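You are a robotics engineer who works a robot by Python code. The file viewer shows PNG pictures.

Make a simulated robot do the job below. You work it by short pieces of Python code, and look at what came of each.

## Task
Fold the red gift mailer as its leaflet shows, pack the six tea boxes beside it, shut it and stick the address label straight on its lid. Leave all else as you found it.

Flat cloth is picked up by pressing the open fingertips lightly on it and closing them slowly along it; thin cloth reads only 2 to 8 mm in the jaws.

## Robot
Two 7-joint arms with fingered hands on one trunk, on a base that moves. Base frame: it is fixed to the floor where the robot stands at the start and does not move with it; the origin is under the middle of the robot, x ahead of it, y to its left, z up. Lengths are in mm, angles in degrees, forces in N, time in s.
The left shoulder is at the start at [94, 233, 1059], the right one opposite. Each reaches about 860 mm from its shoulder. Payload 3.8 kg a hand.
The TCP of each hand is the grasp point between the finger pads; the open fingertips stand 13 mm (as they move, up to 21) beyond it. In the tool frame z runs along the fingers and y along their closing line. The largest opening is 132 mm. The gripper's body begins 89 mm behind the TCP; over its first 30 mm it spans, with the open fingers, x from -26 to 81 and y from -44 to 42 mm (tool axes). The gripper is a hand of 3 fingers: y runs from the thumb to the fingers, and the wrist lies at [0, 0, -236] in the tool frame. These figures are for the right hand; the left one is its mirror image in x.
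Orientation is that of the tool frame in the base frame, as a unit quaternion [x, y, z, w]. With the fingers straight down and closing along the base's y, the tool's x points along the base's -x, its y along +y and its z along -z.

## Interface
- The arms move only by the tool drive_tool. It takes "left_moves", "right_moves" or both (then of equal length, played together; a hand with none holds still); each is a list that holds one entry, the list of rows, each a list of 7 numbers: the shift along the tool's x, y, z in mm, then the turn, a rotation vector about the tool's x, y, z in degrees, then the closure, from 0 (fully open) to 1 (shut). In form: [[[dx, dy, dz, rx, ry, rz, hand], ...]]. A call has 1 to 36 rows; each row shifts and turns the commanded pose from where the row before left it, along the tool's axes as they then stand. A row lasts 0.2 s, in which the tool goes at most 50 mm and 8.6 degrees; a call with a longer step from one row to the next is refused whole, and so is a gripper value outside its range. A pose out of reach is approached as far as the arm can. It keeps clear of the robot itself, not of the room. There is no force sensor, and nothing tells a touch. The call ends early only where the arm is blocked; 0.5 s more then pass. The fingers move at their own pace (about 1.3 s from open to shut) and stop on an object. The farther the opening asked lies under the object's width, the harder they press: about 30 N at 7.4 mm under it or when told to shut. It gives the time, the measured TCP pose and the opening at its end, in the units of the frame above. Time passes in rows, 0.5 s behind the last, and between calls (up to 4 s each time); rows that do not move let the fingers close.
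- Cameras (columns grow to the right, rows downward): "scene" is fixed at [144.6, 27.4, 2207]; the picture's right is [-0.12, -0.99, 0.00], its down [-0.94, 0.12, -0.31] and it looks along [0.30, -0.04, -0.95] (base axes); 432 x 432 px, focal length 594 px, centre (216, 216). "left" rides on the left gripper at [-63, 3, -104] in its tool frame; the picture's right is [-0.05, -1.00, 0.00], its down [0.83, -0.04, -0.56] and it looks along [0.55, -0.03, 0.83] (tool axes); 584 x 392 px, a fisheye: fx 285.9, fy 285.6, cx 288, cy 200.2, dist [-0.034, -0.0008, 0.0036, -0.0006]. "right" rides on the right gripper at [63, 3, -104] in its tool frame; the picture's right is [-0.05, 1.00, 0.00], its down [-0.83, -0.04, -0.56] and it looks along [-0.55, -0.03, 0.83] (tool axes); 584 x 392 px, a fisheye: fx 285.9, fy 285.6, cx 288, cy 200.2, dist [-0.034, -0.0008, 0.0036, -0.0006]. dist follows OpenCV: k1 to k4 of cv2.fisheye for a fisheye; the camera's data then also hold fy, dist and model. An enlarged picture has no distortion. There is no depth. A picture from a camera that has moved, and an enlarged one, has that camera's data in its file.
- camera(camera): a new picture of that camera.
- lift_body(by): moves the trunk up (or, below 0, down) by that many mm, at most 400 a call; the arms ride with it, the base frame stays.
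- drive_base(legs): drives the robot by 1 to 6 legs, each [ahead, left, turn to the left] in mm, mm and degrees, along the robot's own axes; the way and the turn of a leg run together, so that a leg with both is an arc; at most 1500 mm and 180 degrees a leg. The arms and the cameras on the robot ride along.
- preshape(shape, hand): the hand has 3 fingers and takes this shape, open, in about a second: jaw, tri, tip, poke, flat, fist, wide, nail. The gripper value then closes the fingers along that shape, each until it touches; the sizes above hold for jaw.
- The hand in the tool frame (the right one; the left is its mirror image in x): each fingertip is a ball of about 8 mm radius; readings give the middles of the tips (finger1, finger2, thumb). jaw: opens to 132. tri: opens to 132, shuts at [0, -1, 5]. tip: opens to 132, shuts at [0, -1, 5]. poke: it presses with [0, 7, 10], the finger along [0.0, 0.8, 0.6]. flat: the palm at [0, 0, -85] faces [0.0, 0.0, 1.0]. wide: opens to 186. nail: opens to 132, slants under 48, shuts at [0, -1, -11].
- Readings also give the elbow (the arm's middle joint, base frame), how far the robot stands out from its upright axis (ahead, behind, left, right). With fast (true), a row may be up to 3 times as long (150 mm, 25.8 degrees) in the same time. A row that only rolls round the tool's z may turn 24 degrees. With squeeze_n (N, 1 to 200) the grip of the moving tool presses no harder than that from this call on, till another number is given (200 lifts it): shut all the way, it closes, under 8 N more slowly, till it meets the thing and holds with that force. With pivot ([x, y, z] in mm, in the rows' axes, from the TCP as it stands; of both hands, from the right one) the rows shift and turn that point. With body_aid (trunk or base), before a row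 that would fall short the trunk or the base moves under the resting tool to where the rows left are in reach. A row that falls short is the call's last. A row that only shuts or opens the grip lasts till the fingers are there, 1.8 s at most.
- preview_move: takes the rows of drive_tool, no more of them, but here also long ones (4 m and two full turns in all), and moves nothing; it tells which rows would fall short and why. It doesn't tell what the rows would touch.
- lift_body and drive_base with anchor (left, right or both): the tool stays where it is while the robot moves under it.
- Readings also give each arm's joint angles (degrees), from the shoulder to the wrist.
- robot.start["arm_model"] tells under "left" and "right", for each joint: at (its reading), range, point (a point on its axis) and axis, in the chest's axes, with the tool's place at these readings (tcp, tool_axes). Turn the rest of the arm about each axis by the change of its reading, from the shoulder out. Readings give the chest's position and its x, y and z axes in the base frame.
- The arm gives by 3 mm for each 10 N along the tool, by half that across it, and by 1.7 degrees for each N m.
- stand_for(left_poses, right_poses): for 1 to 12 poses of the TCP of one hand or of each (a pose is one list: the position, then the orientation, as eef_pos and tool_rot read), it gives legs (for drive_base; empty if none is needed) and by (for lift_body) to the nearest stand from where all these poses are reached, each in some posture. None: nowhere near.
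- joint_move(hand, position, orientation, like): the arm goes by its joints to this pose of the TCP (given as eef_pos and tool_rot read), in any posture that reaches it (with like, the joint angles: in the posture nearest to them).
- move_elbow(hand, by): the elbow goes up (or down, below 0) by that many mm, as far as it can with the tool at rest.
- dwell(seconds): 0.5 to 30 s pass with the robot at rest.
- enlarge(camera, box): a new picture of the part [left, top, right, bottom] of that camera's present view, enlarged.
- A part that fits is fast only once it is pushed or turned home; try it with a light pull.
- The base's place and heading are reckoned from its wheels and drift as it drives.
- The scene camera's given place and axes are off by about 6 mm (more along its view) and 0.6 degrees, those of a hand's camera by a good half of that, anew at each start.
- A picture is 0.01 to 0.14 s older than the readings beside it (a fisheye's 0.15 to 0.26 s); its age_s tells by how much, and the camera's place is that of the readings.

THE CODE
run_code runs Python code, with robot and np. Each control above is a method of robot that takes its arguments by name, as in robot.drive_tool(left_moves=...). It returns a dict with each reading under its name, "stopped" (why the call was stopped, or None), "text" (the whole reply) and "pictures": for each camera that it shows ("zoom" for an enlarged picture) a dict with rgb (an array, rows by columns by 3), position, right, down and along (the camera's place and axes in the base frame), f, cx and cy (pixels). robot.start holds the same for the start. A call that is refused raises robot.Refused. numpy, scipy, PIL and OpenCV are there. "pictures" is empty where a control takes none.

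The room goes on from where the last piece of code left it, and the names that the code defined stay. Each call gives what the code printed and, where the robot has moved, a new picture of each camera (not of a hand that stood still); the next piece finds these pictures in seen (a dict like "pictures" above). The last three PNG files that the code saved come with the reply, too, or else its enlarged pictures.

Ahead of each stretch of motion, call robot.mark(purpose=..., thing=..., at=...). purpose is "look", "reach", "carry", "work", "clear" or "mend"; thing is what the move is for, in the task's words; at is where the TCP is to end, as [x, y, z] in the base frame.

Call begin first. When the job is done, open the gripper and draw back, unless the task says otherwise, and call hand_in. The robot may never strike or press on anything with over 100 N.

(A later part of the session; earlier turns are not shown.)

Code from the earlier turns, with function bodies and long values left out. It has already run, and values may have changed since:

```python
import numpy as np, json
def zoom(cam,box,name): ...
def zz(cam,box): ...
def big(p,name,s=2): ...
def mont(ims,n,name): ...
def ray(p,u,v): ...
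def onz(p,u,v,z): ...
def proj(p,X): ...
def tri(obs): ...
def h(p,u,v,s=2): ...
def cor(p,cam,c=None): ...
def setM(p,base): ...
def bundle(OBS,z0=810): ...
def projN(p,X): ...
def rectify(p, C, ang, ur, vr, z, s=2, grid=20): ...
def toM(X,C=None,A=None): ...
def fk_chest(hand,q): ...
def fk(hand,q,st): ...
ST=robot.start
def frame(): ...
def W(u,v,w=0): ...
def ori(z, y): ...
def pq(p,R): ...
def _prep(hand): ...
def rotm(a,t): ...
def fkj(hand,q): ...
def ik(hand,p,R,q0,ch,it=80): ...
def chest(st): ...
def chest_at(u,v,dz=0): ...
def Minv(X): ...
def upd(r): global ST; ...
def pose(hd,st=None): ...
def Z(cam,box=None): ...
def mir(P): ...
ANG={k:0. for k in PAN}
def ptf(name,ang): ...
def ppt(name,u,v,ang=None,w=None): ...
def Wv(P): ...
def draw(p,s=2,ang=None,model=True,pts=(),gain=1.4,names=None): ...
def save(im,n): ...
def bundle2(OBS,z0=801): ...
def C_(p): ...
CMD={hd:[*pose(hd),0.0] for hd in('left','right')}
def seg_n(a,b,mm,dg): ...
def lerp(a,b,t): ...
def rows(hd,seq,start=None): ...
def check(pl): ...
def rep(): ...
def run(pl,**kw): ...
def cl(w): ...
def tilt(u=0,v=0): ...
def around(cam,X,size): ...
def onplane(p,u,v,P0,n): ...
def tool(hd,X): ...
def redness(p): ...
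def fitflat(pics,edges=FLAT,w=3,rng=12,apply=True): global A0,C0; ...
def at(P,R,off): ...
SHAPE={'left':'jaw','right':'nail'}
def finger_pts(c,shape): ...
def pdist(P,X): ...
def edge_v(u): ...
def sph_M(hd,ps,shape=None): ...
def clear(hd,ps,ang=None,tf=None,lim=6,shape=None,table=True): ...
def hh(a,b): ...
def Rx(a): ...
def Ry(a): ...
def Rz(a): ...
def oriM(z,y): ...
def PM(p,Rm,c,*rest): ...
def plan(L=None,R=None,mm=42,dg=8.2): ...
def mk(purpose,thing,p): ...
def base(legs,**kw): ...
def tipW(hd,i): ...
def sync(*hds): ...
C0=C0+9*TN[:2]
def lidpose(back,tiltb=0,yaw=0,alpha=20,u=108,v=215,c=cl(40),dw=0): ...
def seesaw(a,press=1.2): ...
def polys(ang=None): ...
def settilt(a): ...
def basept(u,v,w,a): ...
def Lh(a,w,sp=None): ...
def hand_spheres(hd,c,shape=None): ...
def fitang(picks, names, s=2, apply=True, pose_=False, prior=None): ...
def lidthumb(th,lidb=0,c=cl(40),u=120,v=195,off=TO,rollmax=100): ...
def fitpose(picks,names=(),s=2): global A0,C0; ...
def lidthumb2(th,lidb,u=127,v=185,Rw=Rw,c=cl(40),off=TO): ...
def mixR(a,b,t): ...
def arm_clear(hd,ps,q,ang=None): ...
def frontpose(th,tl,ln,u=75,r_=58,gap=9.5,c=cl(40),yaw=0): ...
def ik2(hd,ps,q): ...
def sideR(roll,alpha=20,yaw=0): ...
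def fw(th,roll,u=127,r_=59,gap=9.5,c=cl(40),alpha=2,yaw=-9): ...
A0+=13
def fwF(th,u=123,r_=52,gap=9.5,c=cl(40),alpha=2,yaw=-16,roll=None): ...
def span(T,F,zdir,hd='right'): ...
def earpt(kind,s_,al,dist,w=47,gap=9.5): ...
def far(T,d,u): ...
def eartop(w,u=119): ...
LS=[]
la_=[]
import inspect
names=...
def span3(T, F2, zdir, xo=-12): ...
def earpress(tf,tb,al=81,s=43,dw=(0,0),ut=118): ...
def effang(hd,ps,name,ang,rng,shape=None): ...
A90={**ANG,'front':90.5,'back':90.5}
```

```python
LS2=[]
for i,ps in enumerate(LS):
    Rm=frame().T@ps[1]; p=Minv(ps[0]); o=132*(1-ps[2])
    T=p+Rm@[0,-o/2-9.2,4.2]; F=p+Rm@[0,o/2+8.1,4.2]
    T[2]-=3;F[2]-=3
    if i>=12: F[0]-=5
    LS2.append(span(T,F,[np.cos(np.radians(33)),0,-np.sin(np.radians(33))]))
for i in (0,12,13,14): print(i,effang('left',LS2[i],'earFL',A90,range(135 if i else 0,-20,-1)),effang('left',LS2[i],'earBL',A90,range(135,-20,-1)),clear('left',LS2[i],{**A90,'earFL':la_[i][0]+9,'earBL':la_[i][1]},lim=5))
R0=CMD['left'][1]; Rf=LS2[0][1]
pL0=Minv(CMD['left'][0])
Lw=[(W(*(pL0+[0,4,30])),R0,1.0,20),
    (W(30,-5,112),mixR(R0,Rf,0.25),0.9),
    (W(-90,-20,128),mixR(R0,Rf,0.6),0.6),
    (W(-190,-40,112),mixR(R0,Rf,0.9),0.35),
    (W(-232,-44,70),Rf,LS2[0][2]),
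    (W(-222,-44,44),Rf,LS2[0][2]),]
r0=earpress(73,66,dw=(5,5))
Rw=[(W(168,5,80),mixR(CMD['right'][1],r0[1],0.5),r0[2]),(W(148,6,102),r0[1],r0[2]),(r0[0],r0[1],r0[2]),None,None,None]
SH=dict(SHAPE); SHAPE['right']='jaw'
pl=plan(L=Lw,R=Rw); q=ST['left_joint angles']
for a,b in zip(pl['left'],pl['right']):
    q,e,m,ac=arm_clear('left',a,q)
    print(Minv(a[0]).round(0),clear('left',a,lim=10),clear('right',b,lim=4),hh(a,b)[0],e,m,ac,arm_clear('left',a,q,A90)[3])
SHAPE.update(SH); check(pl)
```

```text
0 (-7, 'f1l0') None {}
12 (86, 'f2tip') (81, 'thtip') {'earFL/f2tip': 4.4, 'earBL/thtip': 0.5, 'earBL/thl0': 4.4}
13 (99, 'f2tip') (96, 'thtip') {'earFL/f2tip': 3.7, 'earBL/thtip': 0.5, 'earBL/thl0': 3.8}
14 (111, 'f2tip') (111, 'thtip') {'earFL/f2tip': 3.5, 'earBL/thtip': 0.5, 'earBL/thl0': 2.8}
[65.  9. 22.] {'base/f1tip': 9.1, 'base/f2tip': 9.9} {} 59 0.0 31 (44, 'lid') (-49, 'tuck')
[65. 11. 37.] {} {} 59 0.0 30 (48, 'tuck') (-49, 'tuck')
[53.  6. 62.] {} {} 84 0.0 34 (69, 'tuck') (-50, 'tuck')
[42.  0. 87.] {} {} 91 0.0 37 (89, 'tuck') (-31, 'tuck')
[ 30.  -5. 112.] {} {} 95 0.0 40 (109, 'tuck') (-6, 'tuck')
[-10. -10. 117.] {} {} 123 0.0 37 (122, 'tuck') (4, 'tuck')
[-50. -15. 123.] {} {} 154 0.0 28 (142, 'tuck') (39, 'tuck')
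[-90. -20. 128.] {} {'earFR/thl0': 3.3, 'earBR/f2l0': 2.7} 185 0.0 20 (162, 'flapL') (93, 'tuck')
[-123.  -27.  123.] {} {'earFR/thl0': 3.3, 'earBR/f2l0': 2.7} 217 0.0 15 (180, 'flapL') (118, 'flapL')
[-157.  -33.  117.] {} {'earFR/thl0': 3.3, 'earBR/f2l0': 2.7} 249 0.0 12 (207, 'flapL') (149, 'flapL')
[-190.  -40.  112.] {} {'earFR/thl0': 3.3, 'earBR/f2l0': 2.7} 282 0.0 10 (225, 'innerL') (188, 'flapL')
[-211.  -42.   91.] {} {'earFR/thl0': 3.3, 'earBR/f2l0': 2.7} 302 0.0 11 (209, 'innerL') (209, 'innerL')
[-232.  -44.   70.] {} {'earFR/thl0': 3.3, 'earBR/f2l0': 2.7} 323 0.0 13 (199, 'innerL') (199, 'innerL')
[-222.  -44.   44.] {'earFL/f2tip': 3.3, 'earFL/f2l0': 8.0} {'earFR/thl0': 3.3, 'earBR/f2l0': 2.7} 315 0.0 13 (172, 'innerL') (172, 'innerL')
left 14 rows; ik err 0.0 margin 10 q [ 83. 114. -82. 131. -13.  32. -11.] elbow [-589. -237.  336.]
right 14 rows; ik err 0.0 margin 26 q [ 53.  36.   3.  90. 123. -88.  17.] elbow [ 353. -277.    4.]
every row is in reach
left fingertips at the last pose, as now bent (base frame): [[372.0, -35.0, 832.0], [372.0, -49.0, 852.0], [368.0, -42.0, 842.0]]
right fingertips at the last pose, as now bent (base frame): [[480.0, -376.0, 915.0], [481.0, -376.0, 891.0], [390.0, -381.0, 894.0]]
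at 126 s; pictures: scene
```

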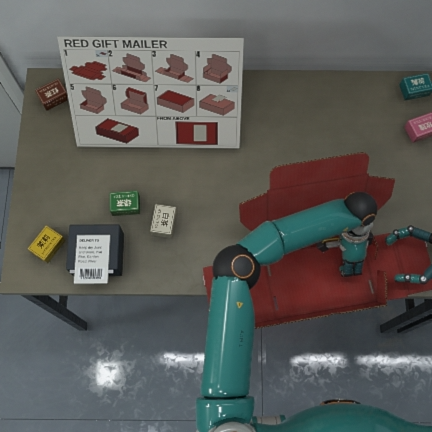

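```python
mk('reach','mailer ears',r0[0])
upd(robot.preshape(shape='jaw',hand='right')); SHAPE['right']='jaw'; CMD['right'][2]=0.0
Rw=[(W(168,5,80),mixR(CMD['right'][1],r0[1],0.5),r0[2]),(W(148,6,102),r0[1],r0[2]),(r0[0],r0[1],r0[2]),None,None]
pl=plan(L=Lw[:5],R=Rw); run(pl)
P={c:Z(c) for c in ['scene','left','right']}
for c in P: save(draw(P[c]),'s_'+c+'.png')
```

```text
t 131.0
left M [-231.9  -44.4   69.7] err [ 0.1 -0.4 -0.3] rot [-0.1  0.4 -0.1] w 92.7 q [ 91. 118. -87. 131. -16.  36.  -6.]
   tips [[-230.8, -98.8, 56.7], [-218.1, -99.0, 77.0], [-231.1, 11.2, 67.9]] tool [[-11.6, 54.4, 6.2], [12.4, 55.2, 5.6], [0.3, -55.5, 3.6]]
right M [122.4   6.1  98.5] err [ 0.2 -0.5  0.6] rot [-0.1  0.4 -0.1] w 118.4 q [ 54.  53. -17.  90. 143. -74.   4.]
   tips [[118.3, 72.4, 117.0], [117.5, 74.2, 93.1], [118.0, -61.6, 91.5]] tool [[11.8, 67.8, 4.4], [-12.2, 67.2, 5.0], [-0.3, -68.1, 4.1]]
at 131 s; pictures: scene, right, left, s_scene.png, s_left.png, s_right.png
```

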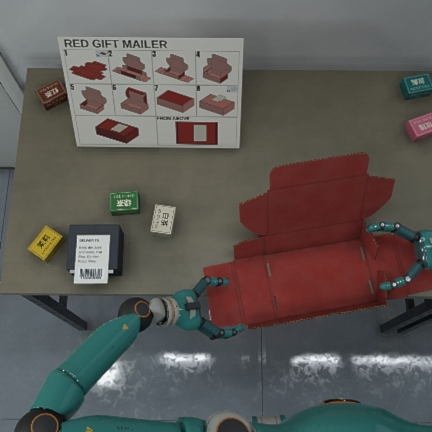

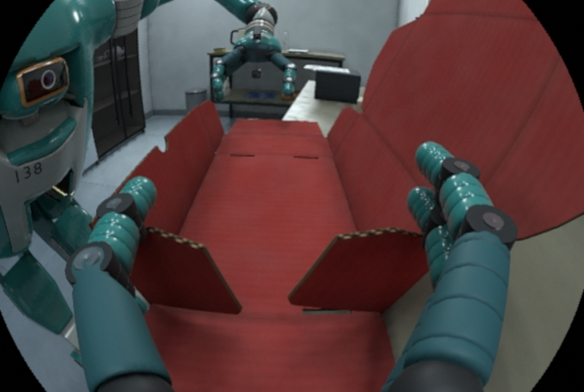

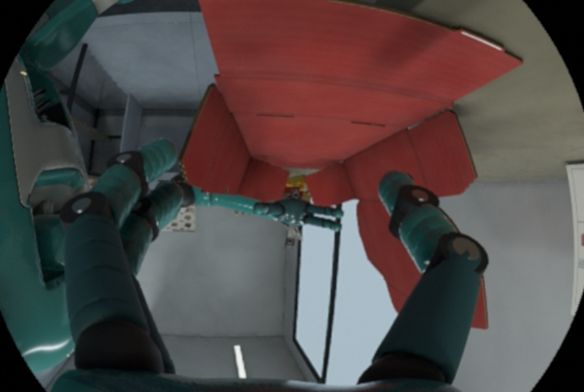

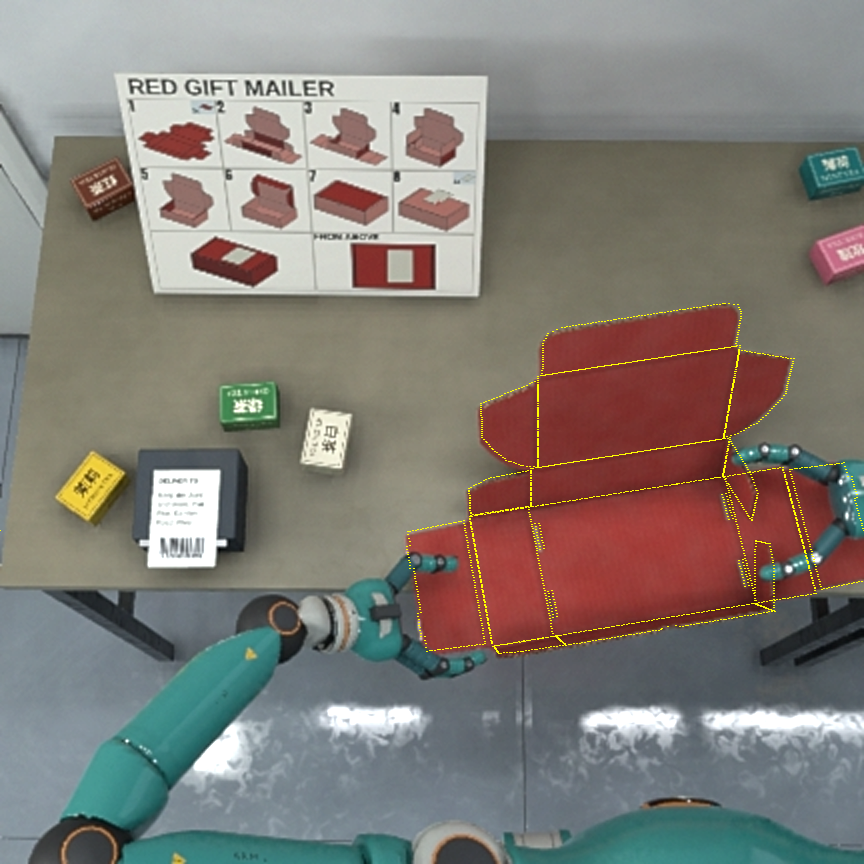

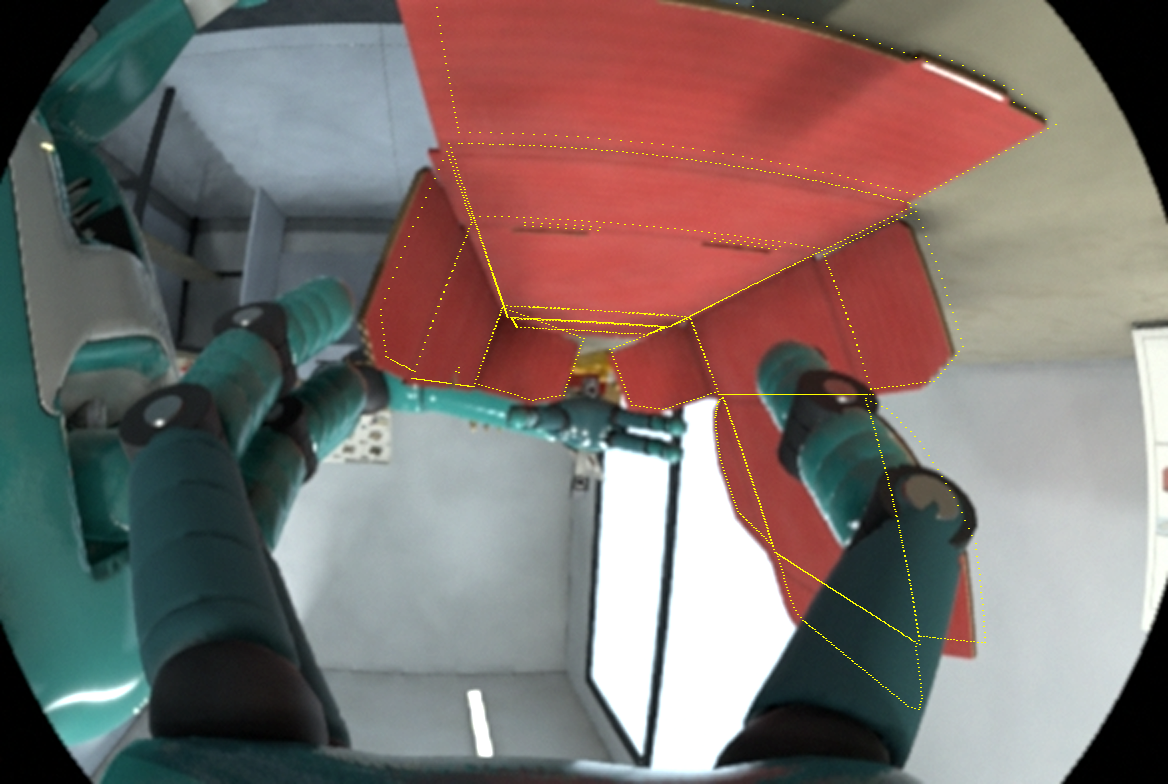

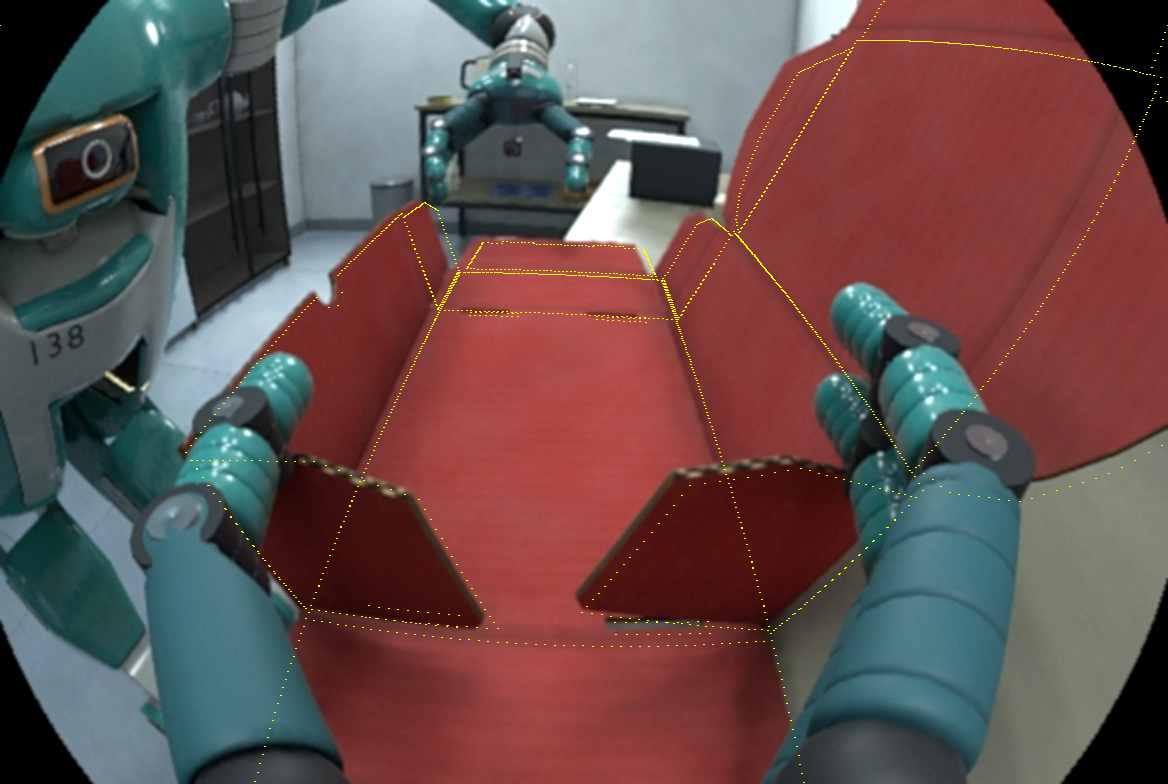

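```python
l=P['left'];r=P['right']
picks=[(l,(430,150),'sideL',(-197.5,-80)),(l,(1047,122),'innerL',(-275,73.5)),(l,(516,230),'base',(-117.5,-58)),(l,(590,232),'base',(-117.5,-26)),(l,(702,243),'base',(-117.5,26)),(l,(770,250),'base',(-117.5,58)),
 (l,(425,170),'earFL',(-196,-82)),(l,(362,320),'earFL',(-196,-134)),(l,(905,222),'earBL',(-196,82)),(l,(953,355),'earBL',(-196,134)),
 (r,(607,622),'base',(117.5,26)),(r,(405,493),'earFR',(196,-134)),(r,(482,622),'earFR',(196,-82)),(r,(672,472),'earBR',(196,134)),(r,(578,598),'earBR',(196,82)),(r,(328,302),'front',(0,-142)),(r,(838,37),'lid',(-113,307))]
fitpose(picks,['front','back','earFL','earBL','earFR','earBR','lid'])
for c in ['left','right']: save(draw(P[c]),'s_'+c+'.png')
```

```text
{'front': np.float64(71.9), 'back': np.float64(65.8), 'earFL': np.float64(0.6), 'earBL': np.float64(2.1), 'earFR': np.float64(80.9), 'earBR': np.float64(84.5), 'lid': np.float64(2.7)} [ 0.5 -3.2  0.5] res [1.8 1.7 3.6 2.9 3.2 2.7 5.9 3.4 4.8 3.1 2.9 0.2 1.9 1.1 1.8 2.4 4.1]
C0 [ 420.9 -261. ] A0 3.03 edge [ -0.3 -43.4 -86.6]
at 131 s; pictures: s_left.png, s_right.png
```

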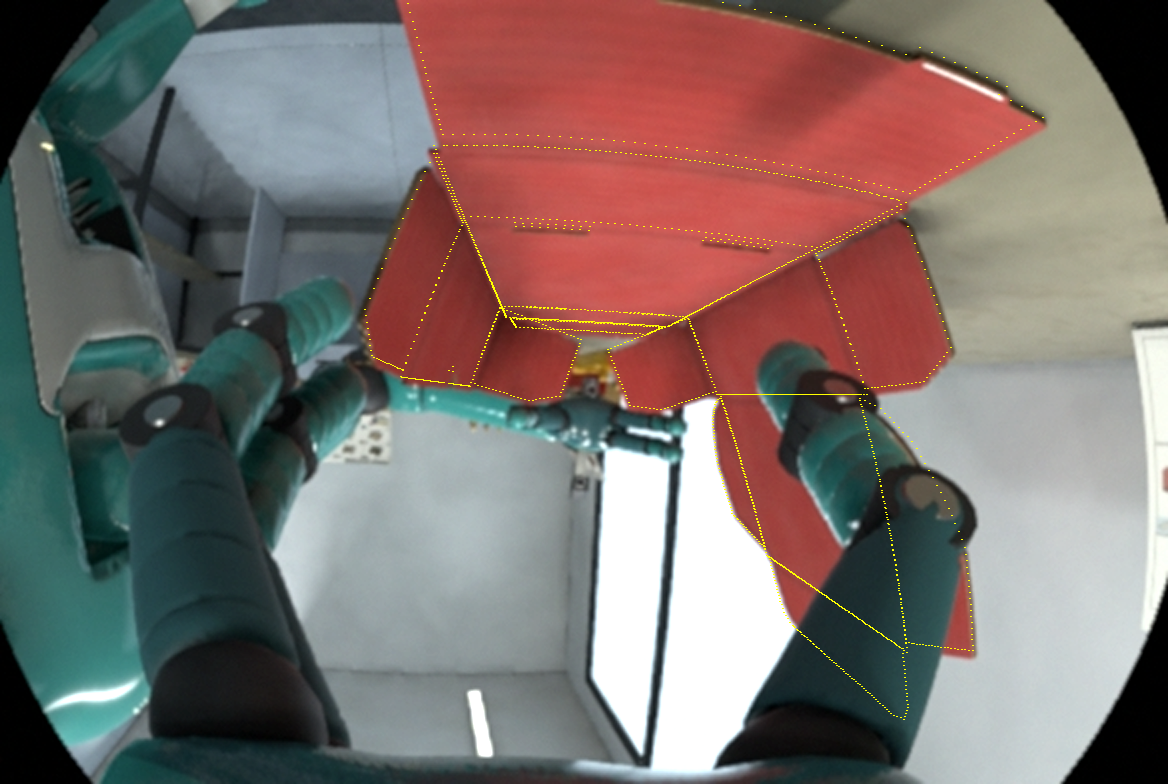

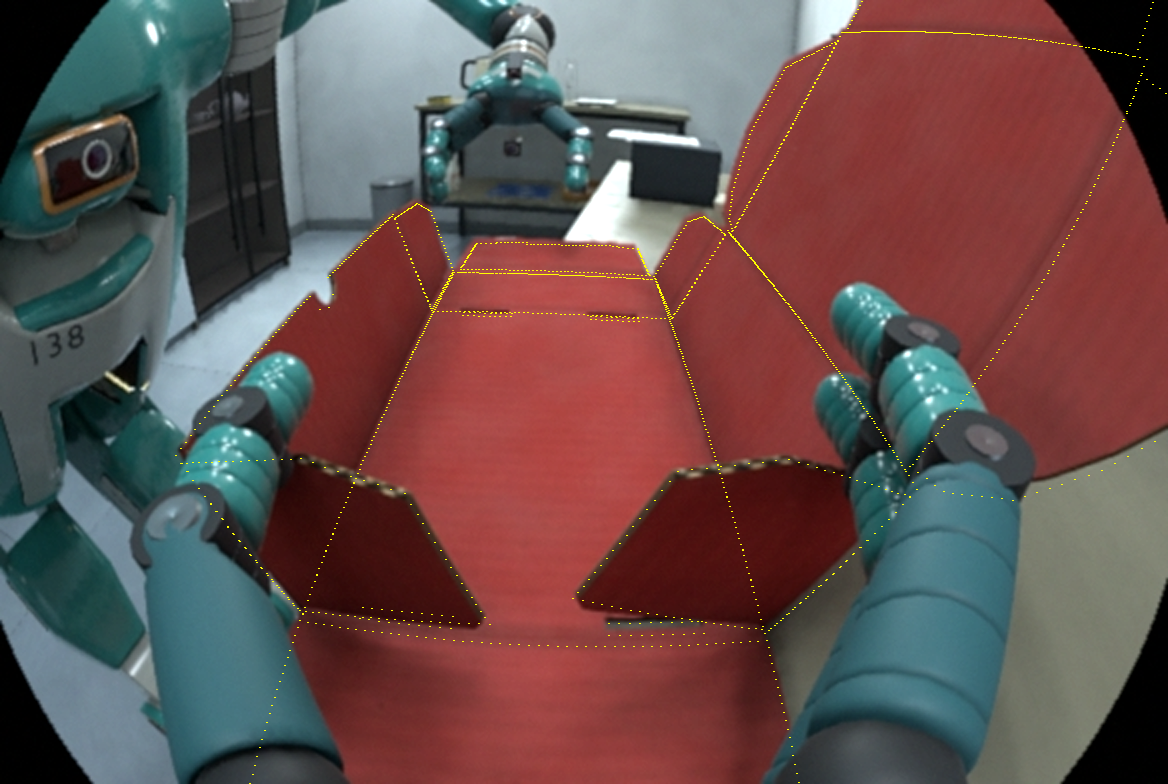

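```python
def remap(ps,oC,oA):
    Rr=Rz(A0-oA); return (Rr@(ps[0]-[oC[0],oC[1],0])+[C0[0],C0[1],0],Rr@ps[1])+tuple(ps[2:])
LS2=[remap(ps,(424.04102228,-260.42989123),2.5194187936) for ps in LS2]
seq=[earpress(72,66,al=82.5,dw=(0.5,0.5),ut=117)]
for k in np.linspace(0,1,7)[1:]:
    seq.append(earpress(72+(90.5-72)*k,66+(90-66)*k,al=82.5,dw=(-2.5*min(1,2*k),-3*min(1,2*k)),ut=117))
mk('work','mailer front and back walls, by the right ears',seq[-1][0])
run(plan(R=seq))
ANG.update(front=90,back=90)
P={c:Z(c) for c in ['scene','left','right']}
for c in P: save(draw(P[c]),'s_'+c+'.png')
```

```text
t 132.9
left M [-232.9  -39.3   69.8] err [-0.1 -0.6 -0.2] rot [-0.1  0.3 -0. ] w 92.7 q [ 91. 118. -87. 131. -16.  36.  -6.]
   tips [[-232.2, -93.8, 56.7], [-219.5, -94.1, 77.1], [-231.7, 16.2, 68.0]] tool [[-11.6, 54.4, 6.2], [12.4, 55.2, 5.6], [0.3, -55.5, 3.6]]
right M [122.2   1.   84.1] err [1.  1.5 4.1] rot [ 0.2  0.4 -0.3] w 39.1 q [ 53.  52. -16.  90. 142. -76.  -2.]
   tips [[117.0, 27.5, 101.2], [117.3, 29.2, 76.6], [120.0, -21.9, 79.4]] tool [[11.8, 29.3, 5.4], [-12.7, 26.3, 5.0], [-0.3, -23.4, 2.0]]
at 133 s; pictures: scene, right, s_scene.png, s_left.png, s_right.png
```

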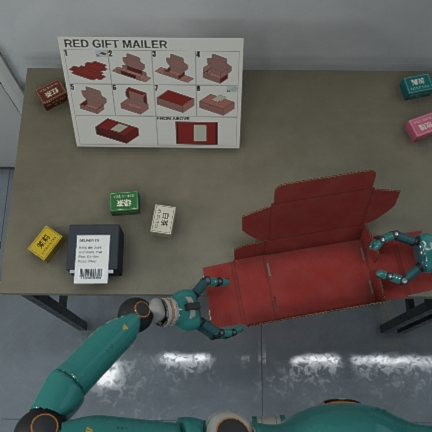

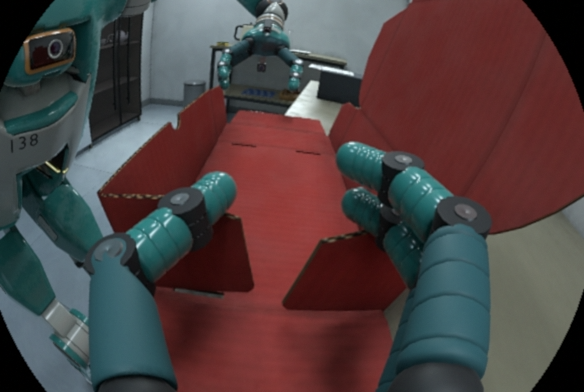

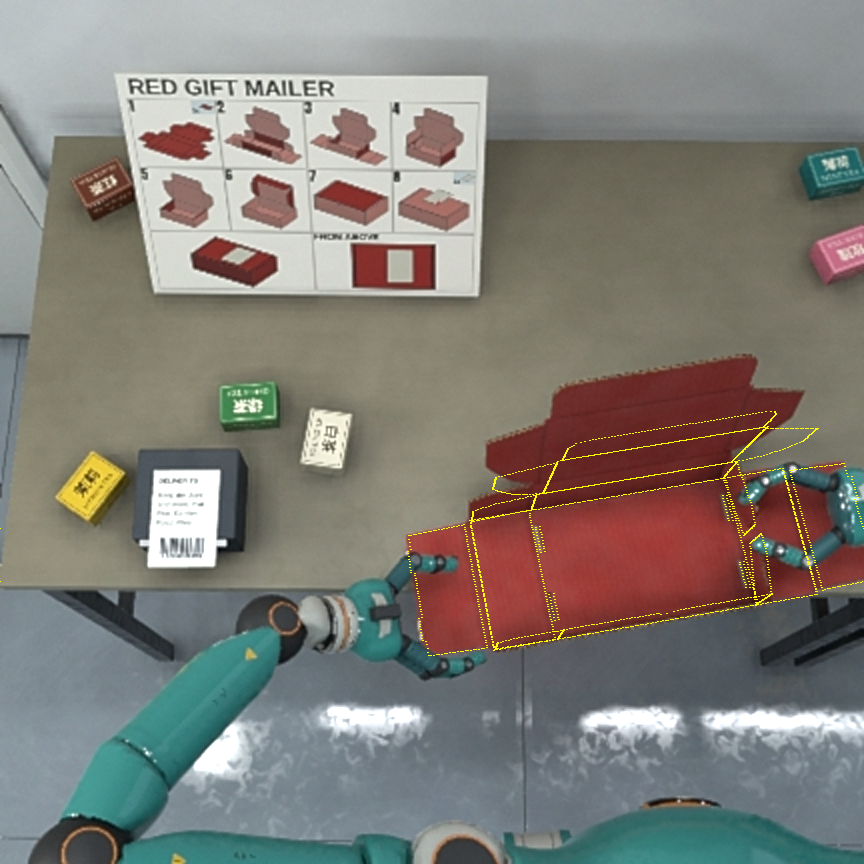

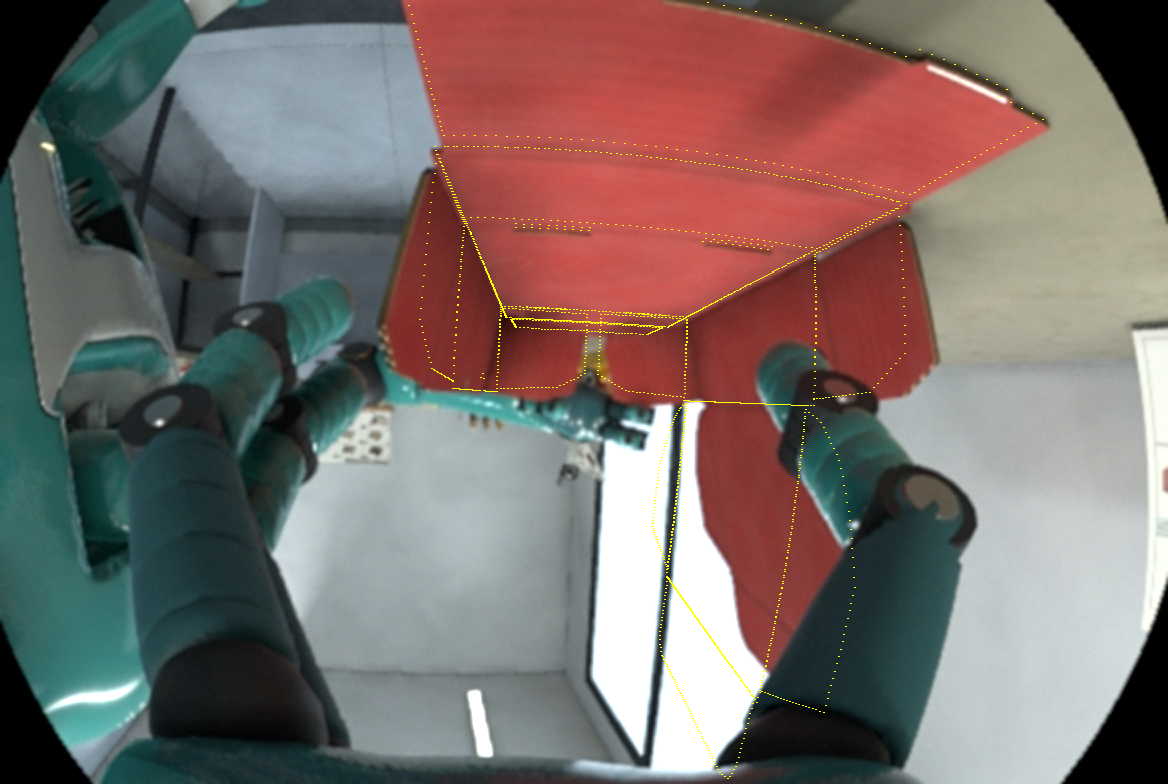

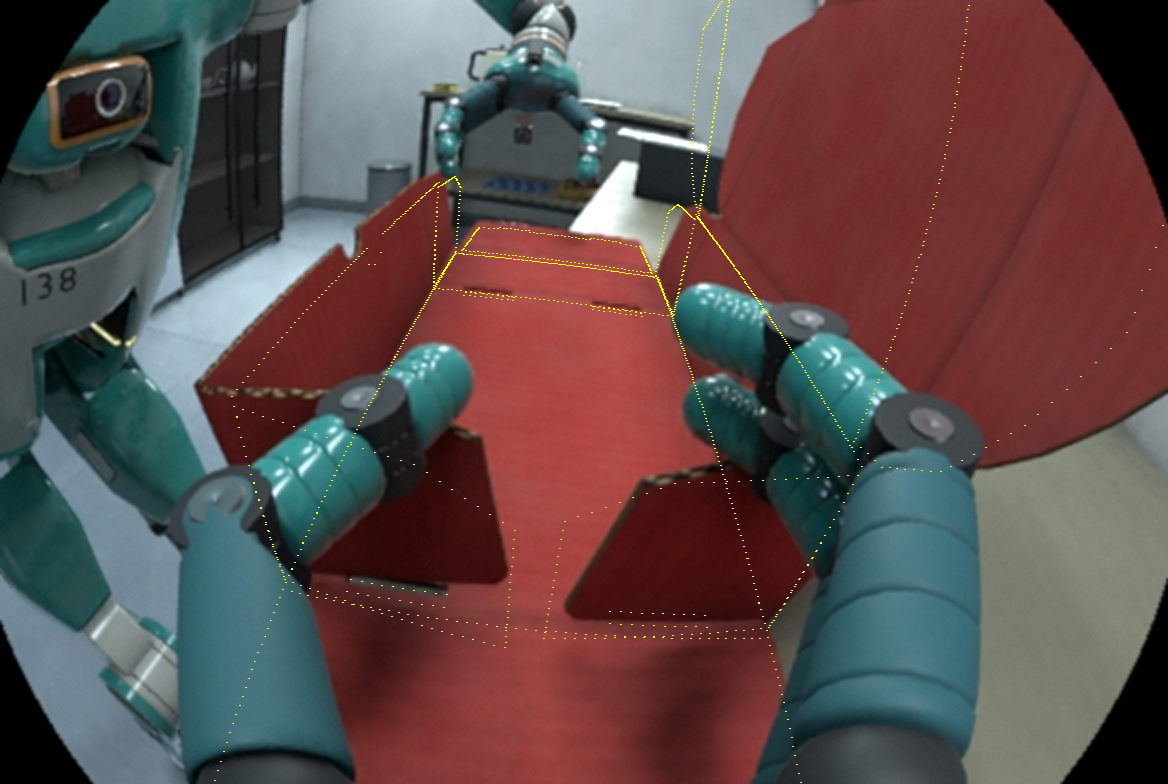

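```python
l=P['left'];r=P['right'];s=P['scene']
picks=[(l,(430,170),'earFL',(-196,-82)),(l,(380,330),'earFL',(-196,-134)),(l,(907,224),'earBL',(-196,82)),(l,(938,360),'earBL',(-196,134)),
 (r,(476,434),'earFR',(196,-134)),(r,(506,580),'earFR',(196,-82)),(r,(640,484),'earBR',(196,134)),(r,(567,612),'earBR',(196,82)),(r,(349,256),'front',(0,-142)),(r,(197,386),'front',(121,-153)),(r,(815,5),'lid',(-113,307)),
 (s,(556,392),'tuck',(-102,369)),(s,(752,356),'tuck',(102,369)),(s,(803,392),'flapR',(177,277)),(s,(487,445),'flapL',(-177,277))]
ANG.update(front=80,back=78)
fitang(picks,['front','back','earFL','earBL','earFR','earBR','lid'])
save(draw(r),'s_right.png'); p=Z('right',(130,130,330,330)); save(draw(p,s=1.5,model=False,gain=2),'z.png')
p=Z('left',(240,150,360,270)); save(draw(p,s=1.5,model=False,gain=1.8),'z2.png')
print(clear('right',pose('right')+(cl(39),),lim=4))
```

```text
{'front': np.float64(79.3), 'back': np.float64(76.2), 'earFL': np.float64(0.1), 'earBL': np.float64(-0.1), 'earFR': np.float64(93.1), 'earBR': np.float64(82.6), 'lid': np.float64(4.8)} [] res [5.2 4.5 5.4 2.8 1.2 0.8 0.7 2.2 4.  2.7 4.7 7.2 4.8 2.8 4.9]
{'earFR/thtip': -2.4, 'earFR/thl0': -2.3, 'earBR/f2tip': 3.6, 'earBR/f2l0': -6.6}
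at 133 s; pictures: s_right.png, z.png, z2.png
```

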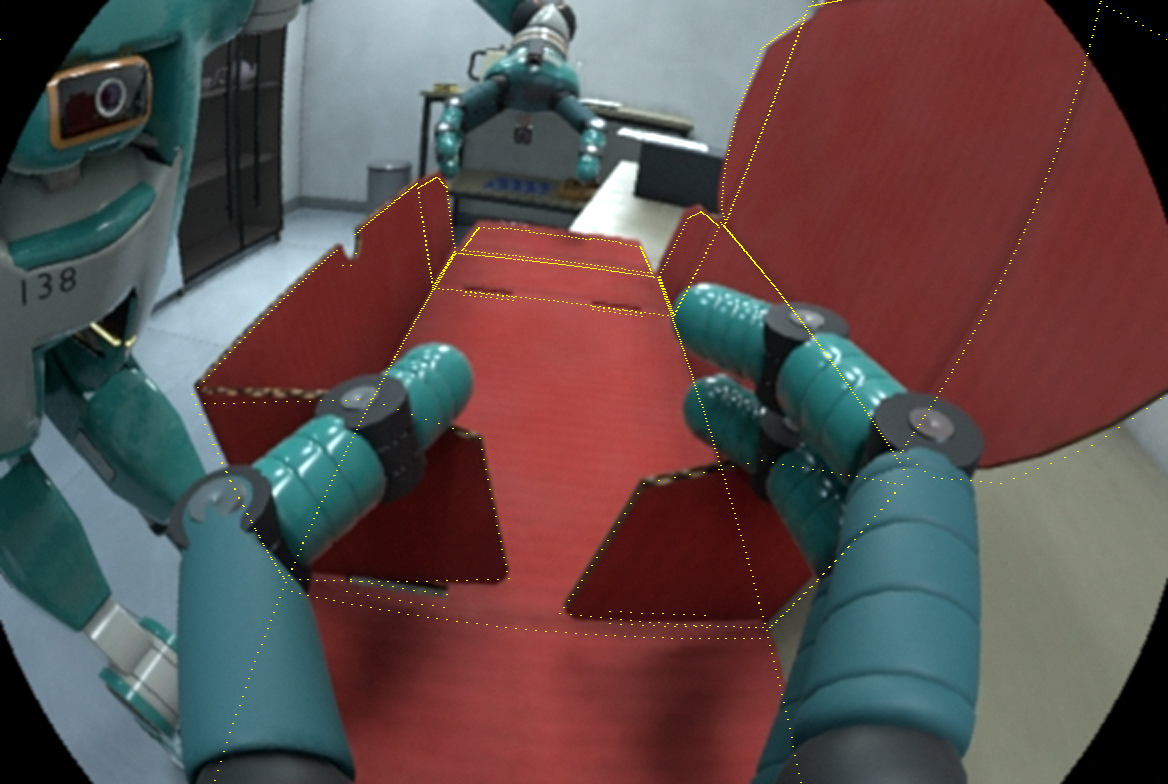

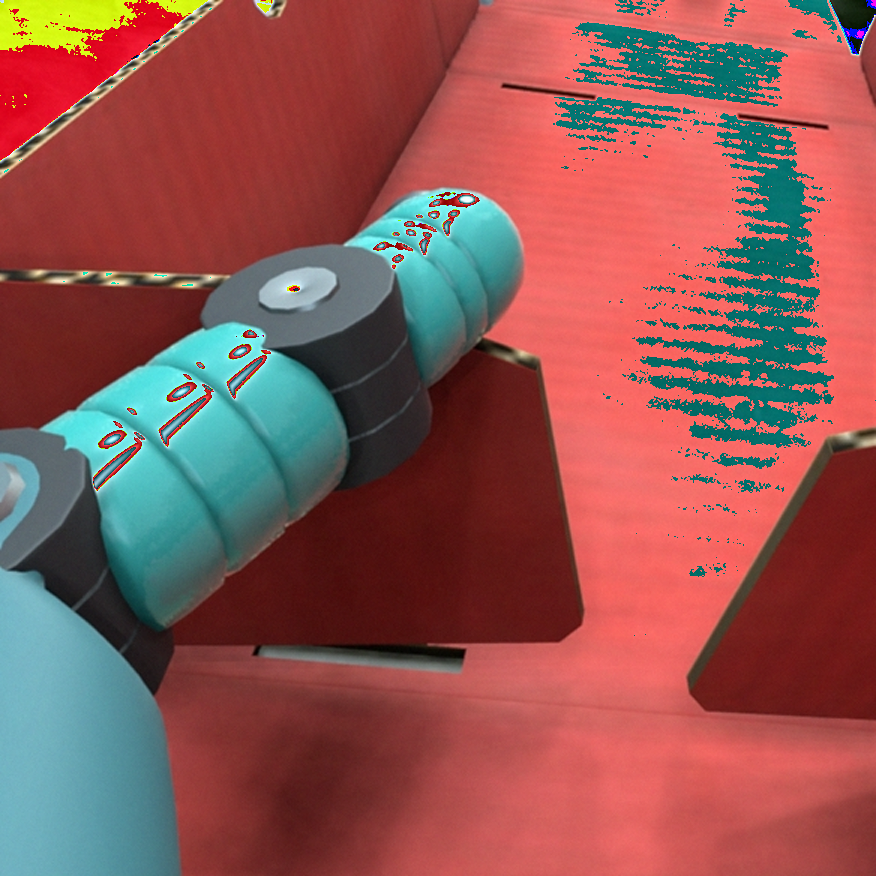

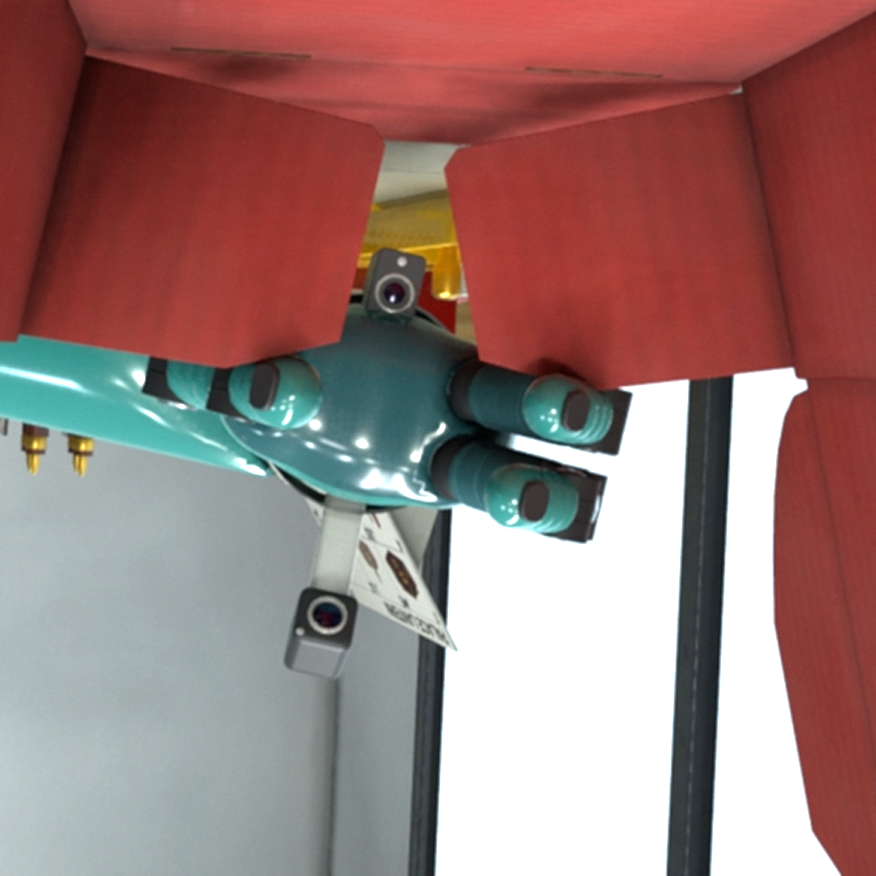

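```python
pR,RR=CMD['right'][0].copy(),CMD['right'][1]
seq=[(pR+[0,0,11],RR,cl(50)),earpress(77,73,al=85,s=40,dw=(5,5),ut=112),earpress(77,73,al=85,s=40,dw=(4,4),ut=112),earpress(77,73,al=85,s=40,dw=(-3.5,-3.5),ut=112),earpress(78,74,al=85,s=40,dw=(-5,-5),ut=112)]
for k in np.linspace(0,1,6)[1:]:
    seq.append(earpress(78+(88-78)*k,74+(86-74)*k,al=85,s=40,dw=(-5,-5),ut=112))
for x in seq: print(Minv(x[0]).round(1),round(132*(1-x[2])))
mk('mend','mailer front and back walls, by the right ears',seq[-1][0])
run(plan(R=seq))
ANG.update(front=86,back=84,earFR=85,earBR=83)
P={c:Z(c) for c in ['scene','left','right']}
save(draw(P['right']),'s_right.png');save(draw(P['scene']),'s_scene.png')
p=Z('left',(240,150,360,270)); save(draw(p,s=1.5,gain=1.8),'z2.png')
```

```text
[121.2  -0.6  91. ] 50
[116.2   4.1  95.8] 104
[116.2   4.1  94.8] 104
[116.2   4.1  87.3] 104
[116.2   3.9  85.5] 100
[116.2   3.2  84.7] 92
[116.2   2.6  83.7] 84
[116.2   2.   82.6] 76
[116.2   1.4  81.4] 68
[116.2   0.8  80.1] 61
t 135.9
left M [-232.5  -38.6   69.4] err [ 0.3  0.2 -0.6] rot [-0.1  0.3 -0. ] w 92.7 q [ 91. 118. -87. 131. -16.  36.  -6.]
   tips [[-231.8, -93.0, 56.3], [-219.1, -93.3, 76.7], [-231.3, 17.0, 67.6]] tool [[-11.6, 54.4, 6.2], [12.4, 55.2, 5.6], [0.3, -55.5, 3.6]]
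right M [117.1   0.5  83.1] err [ 0.9 -0.3  3. ] rot [-0.3  0.2 -0.1] w 63.1 q [ 53.  52. -17.  91. 142. -74.  -0.]
   tips [[112.7, 36.5, 101.8], [111.8, 42.2, 77.8], [113.3, -38.9, 76.9]] tool [[12.6, 38.5, 4.5], [-12.0, 40.2, 5.4], [0.3, -39.9, 3.8]]
at 136 s; pictures: scene, right, s_right.png, s_scene.png, z2.png
```

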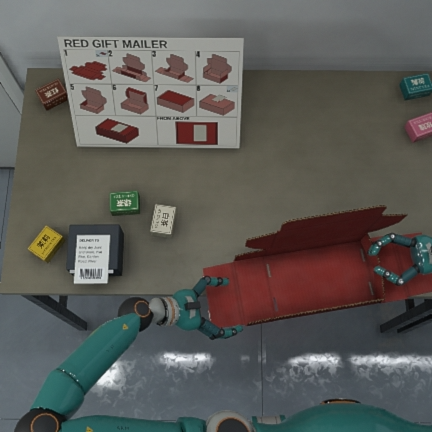

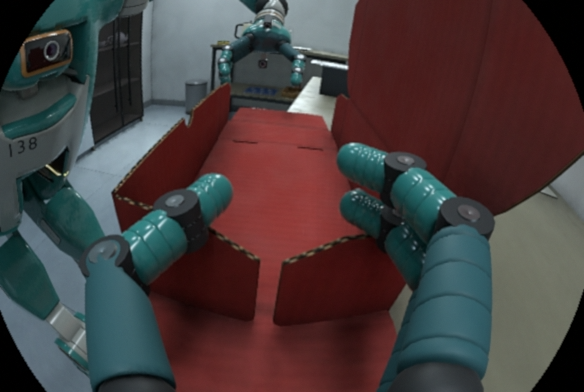

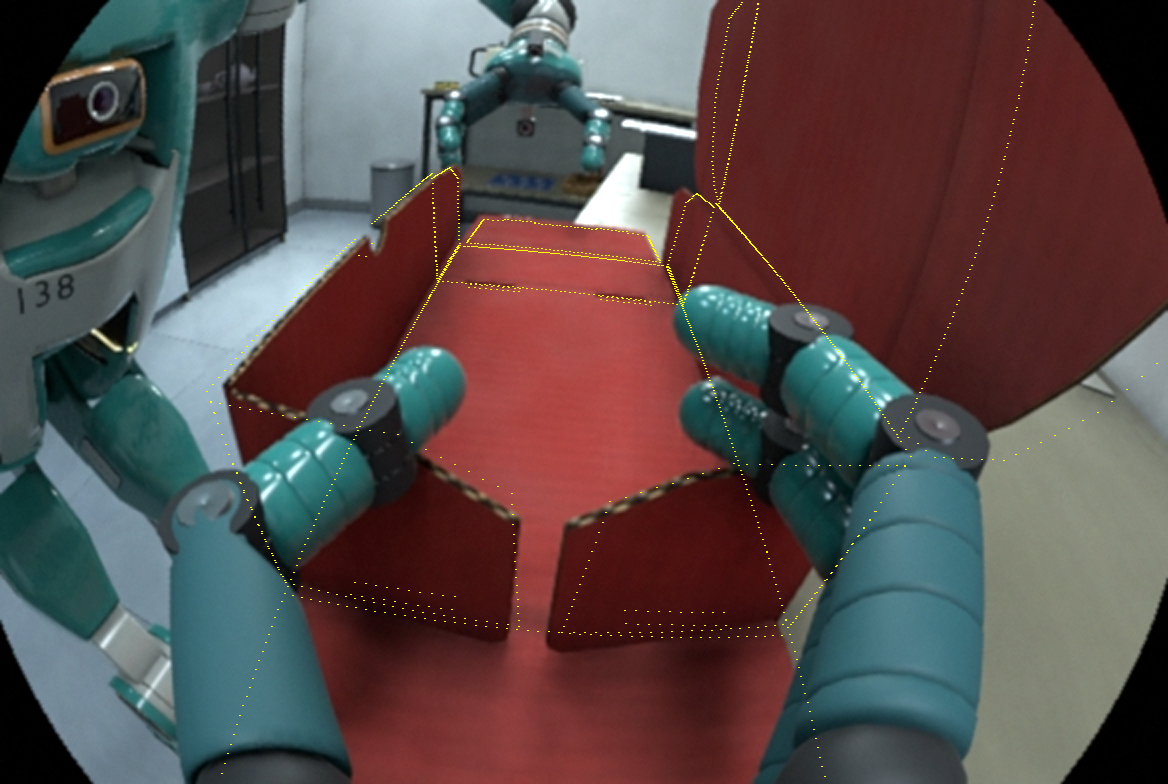

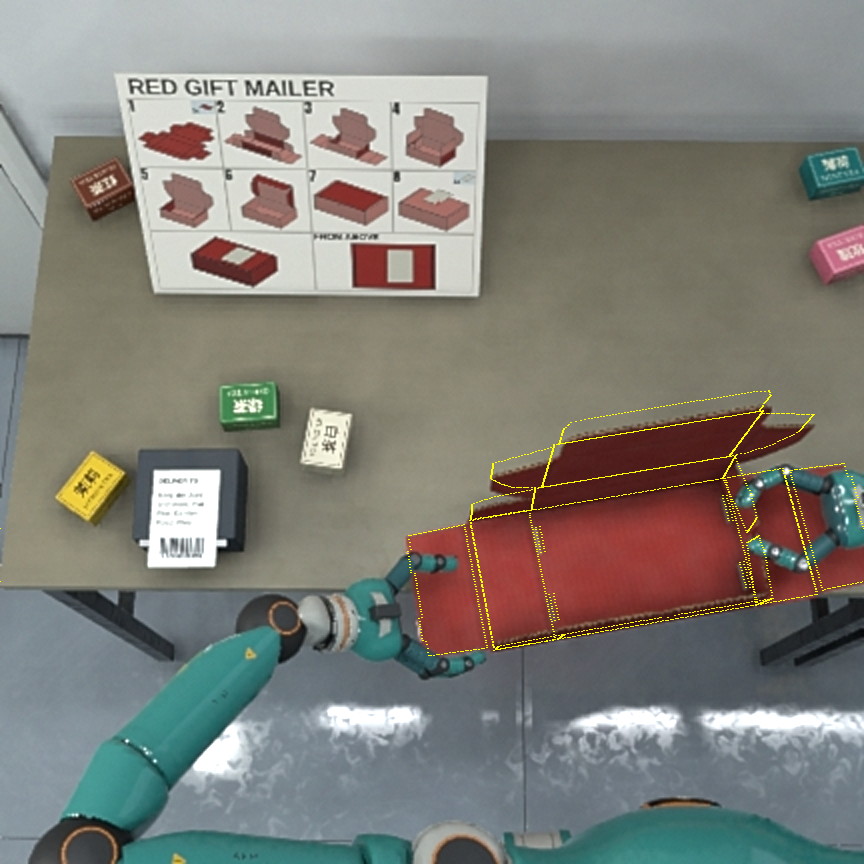

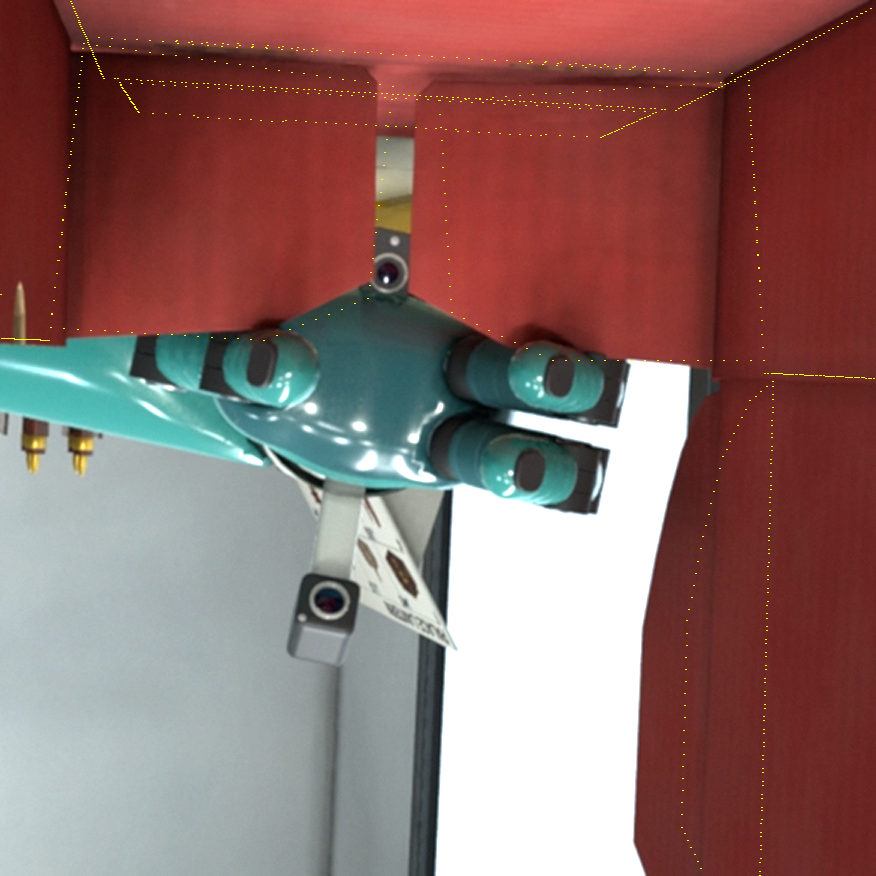

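```python
l=P['left'];r=P['right'];s=P['scene']
picks=[(r,(517,520),'earFR',(196,-134)),(r,(506,640),'earFR',(196,-82)),(r,(568,525),'earBR',(196,134)),(r,(548,648),'earBR',(196,82)),(r,(376,249),'front',(0,-142)),(r,(226,384),'front',(121,-153)),
 (s,(768,411),'tuck',(102,369)),(s,(813,428),'flapR',(177,277)),(s,(492,484),'flapL',(-177,277))]
fitang(picks,['front','back','earFR','earBR','lid'])
save(draw(l),'s_left.png')
for i,ps in enumerate(LS2):
    print(i,effang('left',ps,'earFL',ANG,range(135 if i else 0,-20,-1)),effang('left',ps,'earBL',ANG,range(135 if i>6 else 0,-20,-1)),{k:v for k,v in clear('left',ps,{**ANG,'earFL':la_[i][0]+9,'earBL':la_[i][1]},lim=10).items() if not k.startswith('ear')})
pre=(LS2[0][0]+frame()@[-28,-2,4],LS2[0][1],LS2[0][2])
pl=plan(L=[pre]+LS2); check(pl)
```

```text
{'front': np.float64(89.6), 'back': np.float64(92.9), 'earFR': np.float64(82.4), 'earBR': np.float64(84.6), 'lid': np.float64(-1.2)} [] res [1.3 3.2 1.5 2.  2.9 2.3 5.3 4.7 6.7]
0 (-6, 'f1l0') None {}
1 (0, 'f2l0') None {}
2 (19, 'f2tip') None {}
3 (38, 'f2tip') None {}
4 (57, 'f2tip') None {}
5 (61, 'f2tip') None {}
6 (60, 'f2tip') (-19, 'thl0') {}
7 (63, 'f2tip') (3, 'thl0') {}
8 (65, 'f2tip') (18, 'thtip') {}
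9 (67, 'f2tip') (35, 'thtip') {}
10 (71, 'f2tip') (50, 'thtip') {}
11 (78, 'f2tip') (65, 'thtip') {}
12 (86, 'f2tip') (81, 'thtip') {}
13 (99, 'f2tip') (96, 'thtip') {}
14 (111, 'f2tip') (112, 'thtip') {}
left 16 rows; ik err 0.0 margin 9 q [ 85.  92. -71. 123. -38.  32.  19.] elbow [-558. -131.  270.]
every row is in reach
left fingertips at the last pose, as now bent (base frame): [[358.0, -135.0, 828.0], [358.0, -148.0, 848.0], [469.0, -145.0, 839.0]]
at 136 s; pictures: scene, s_left.png
```

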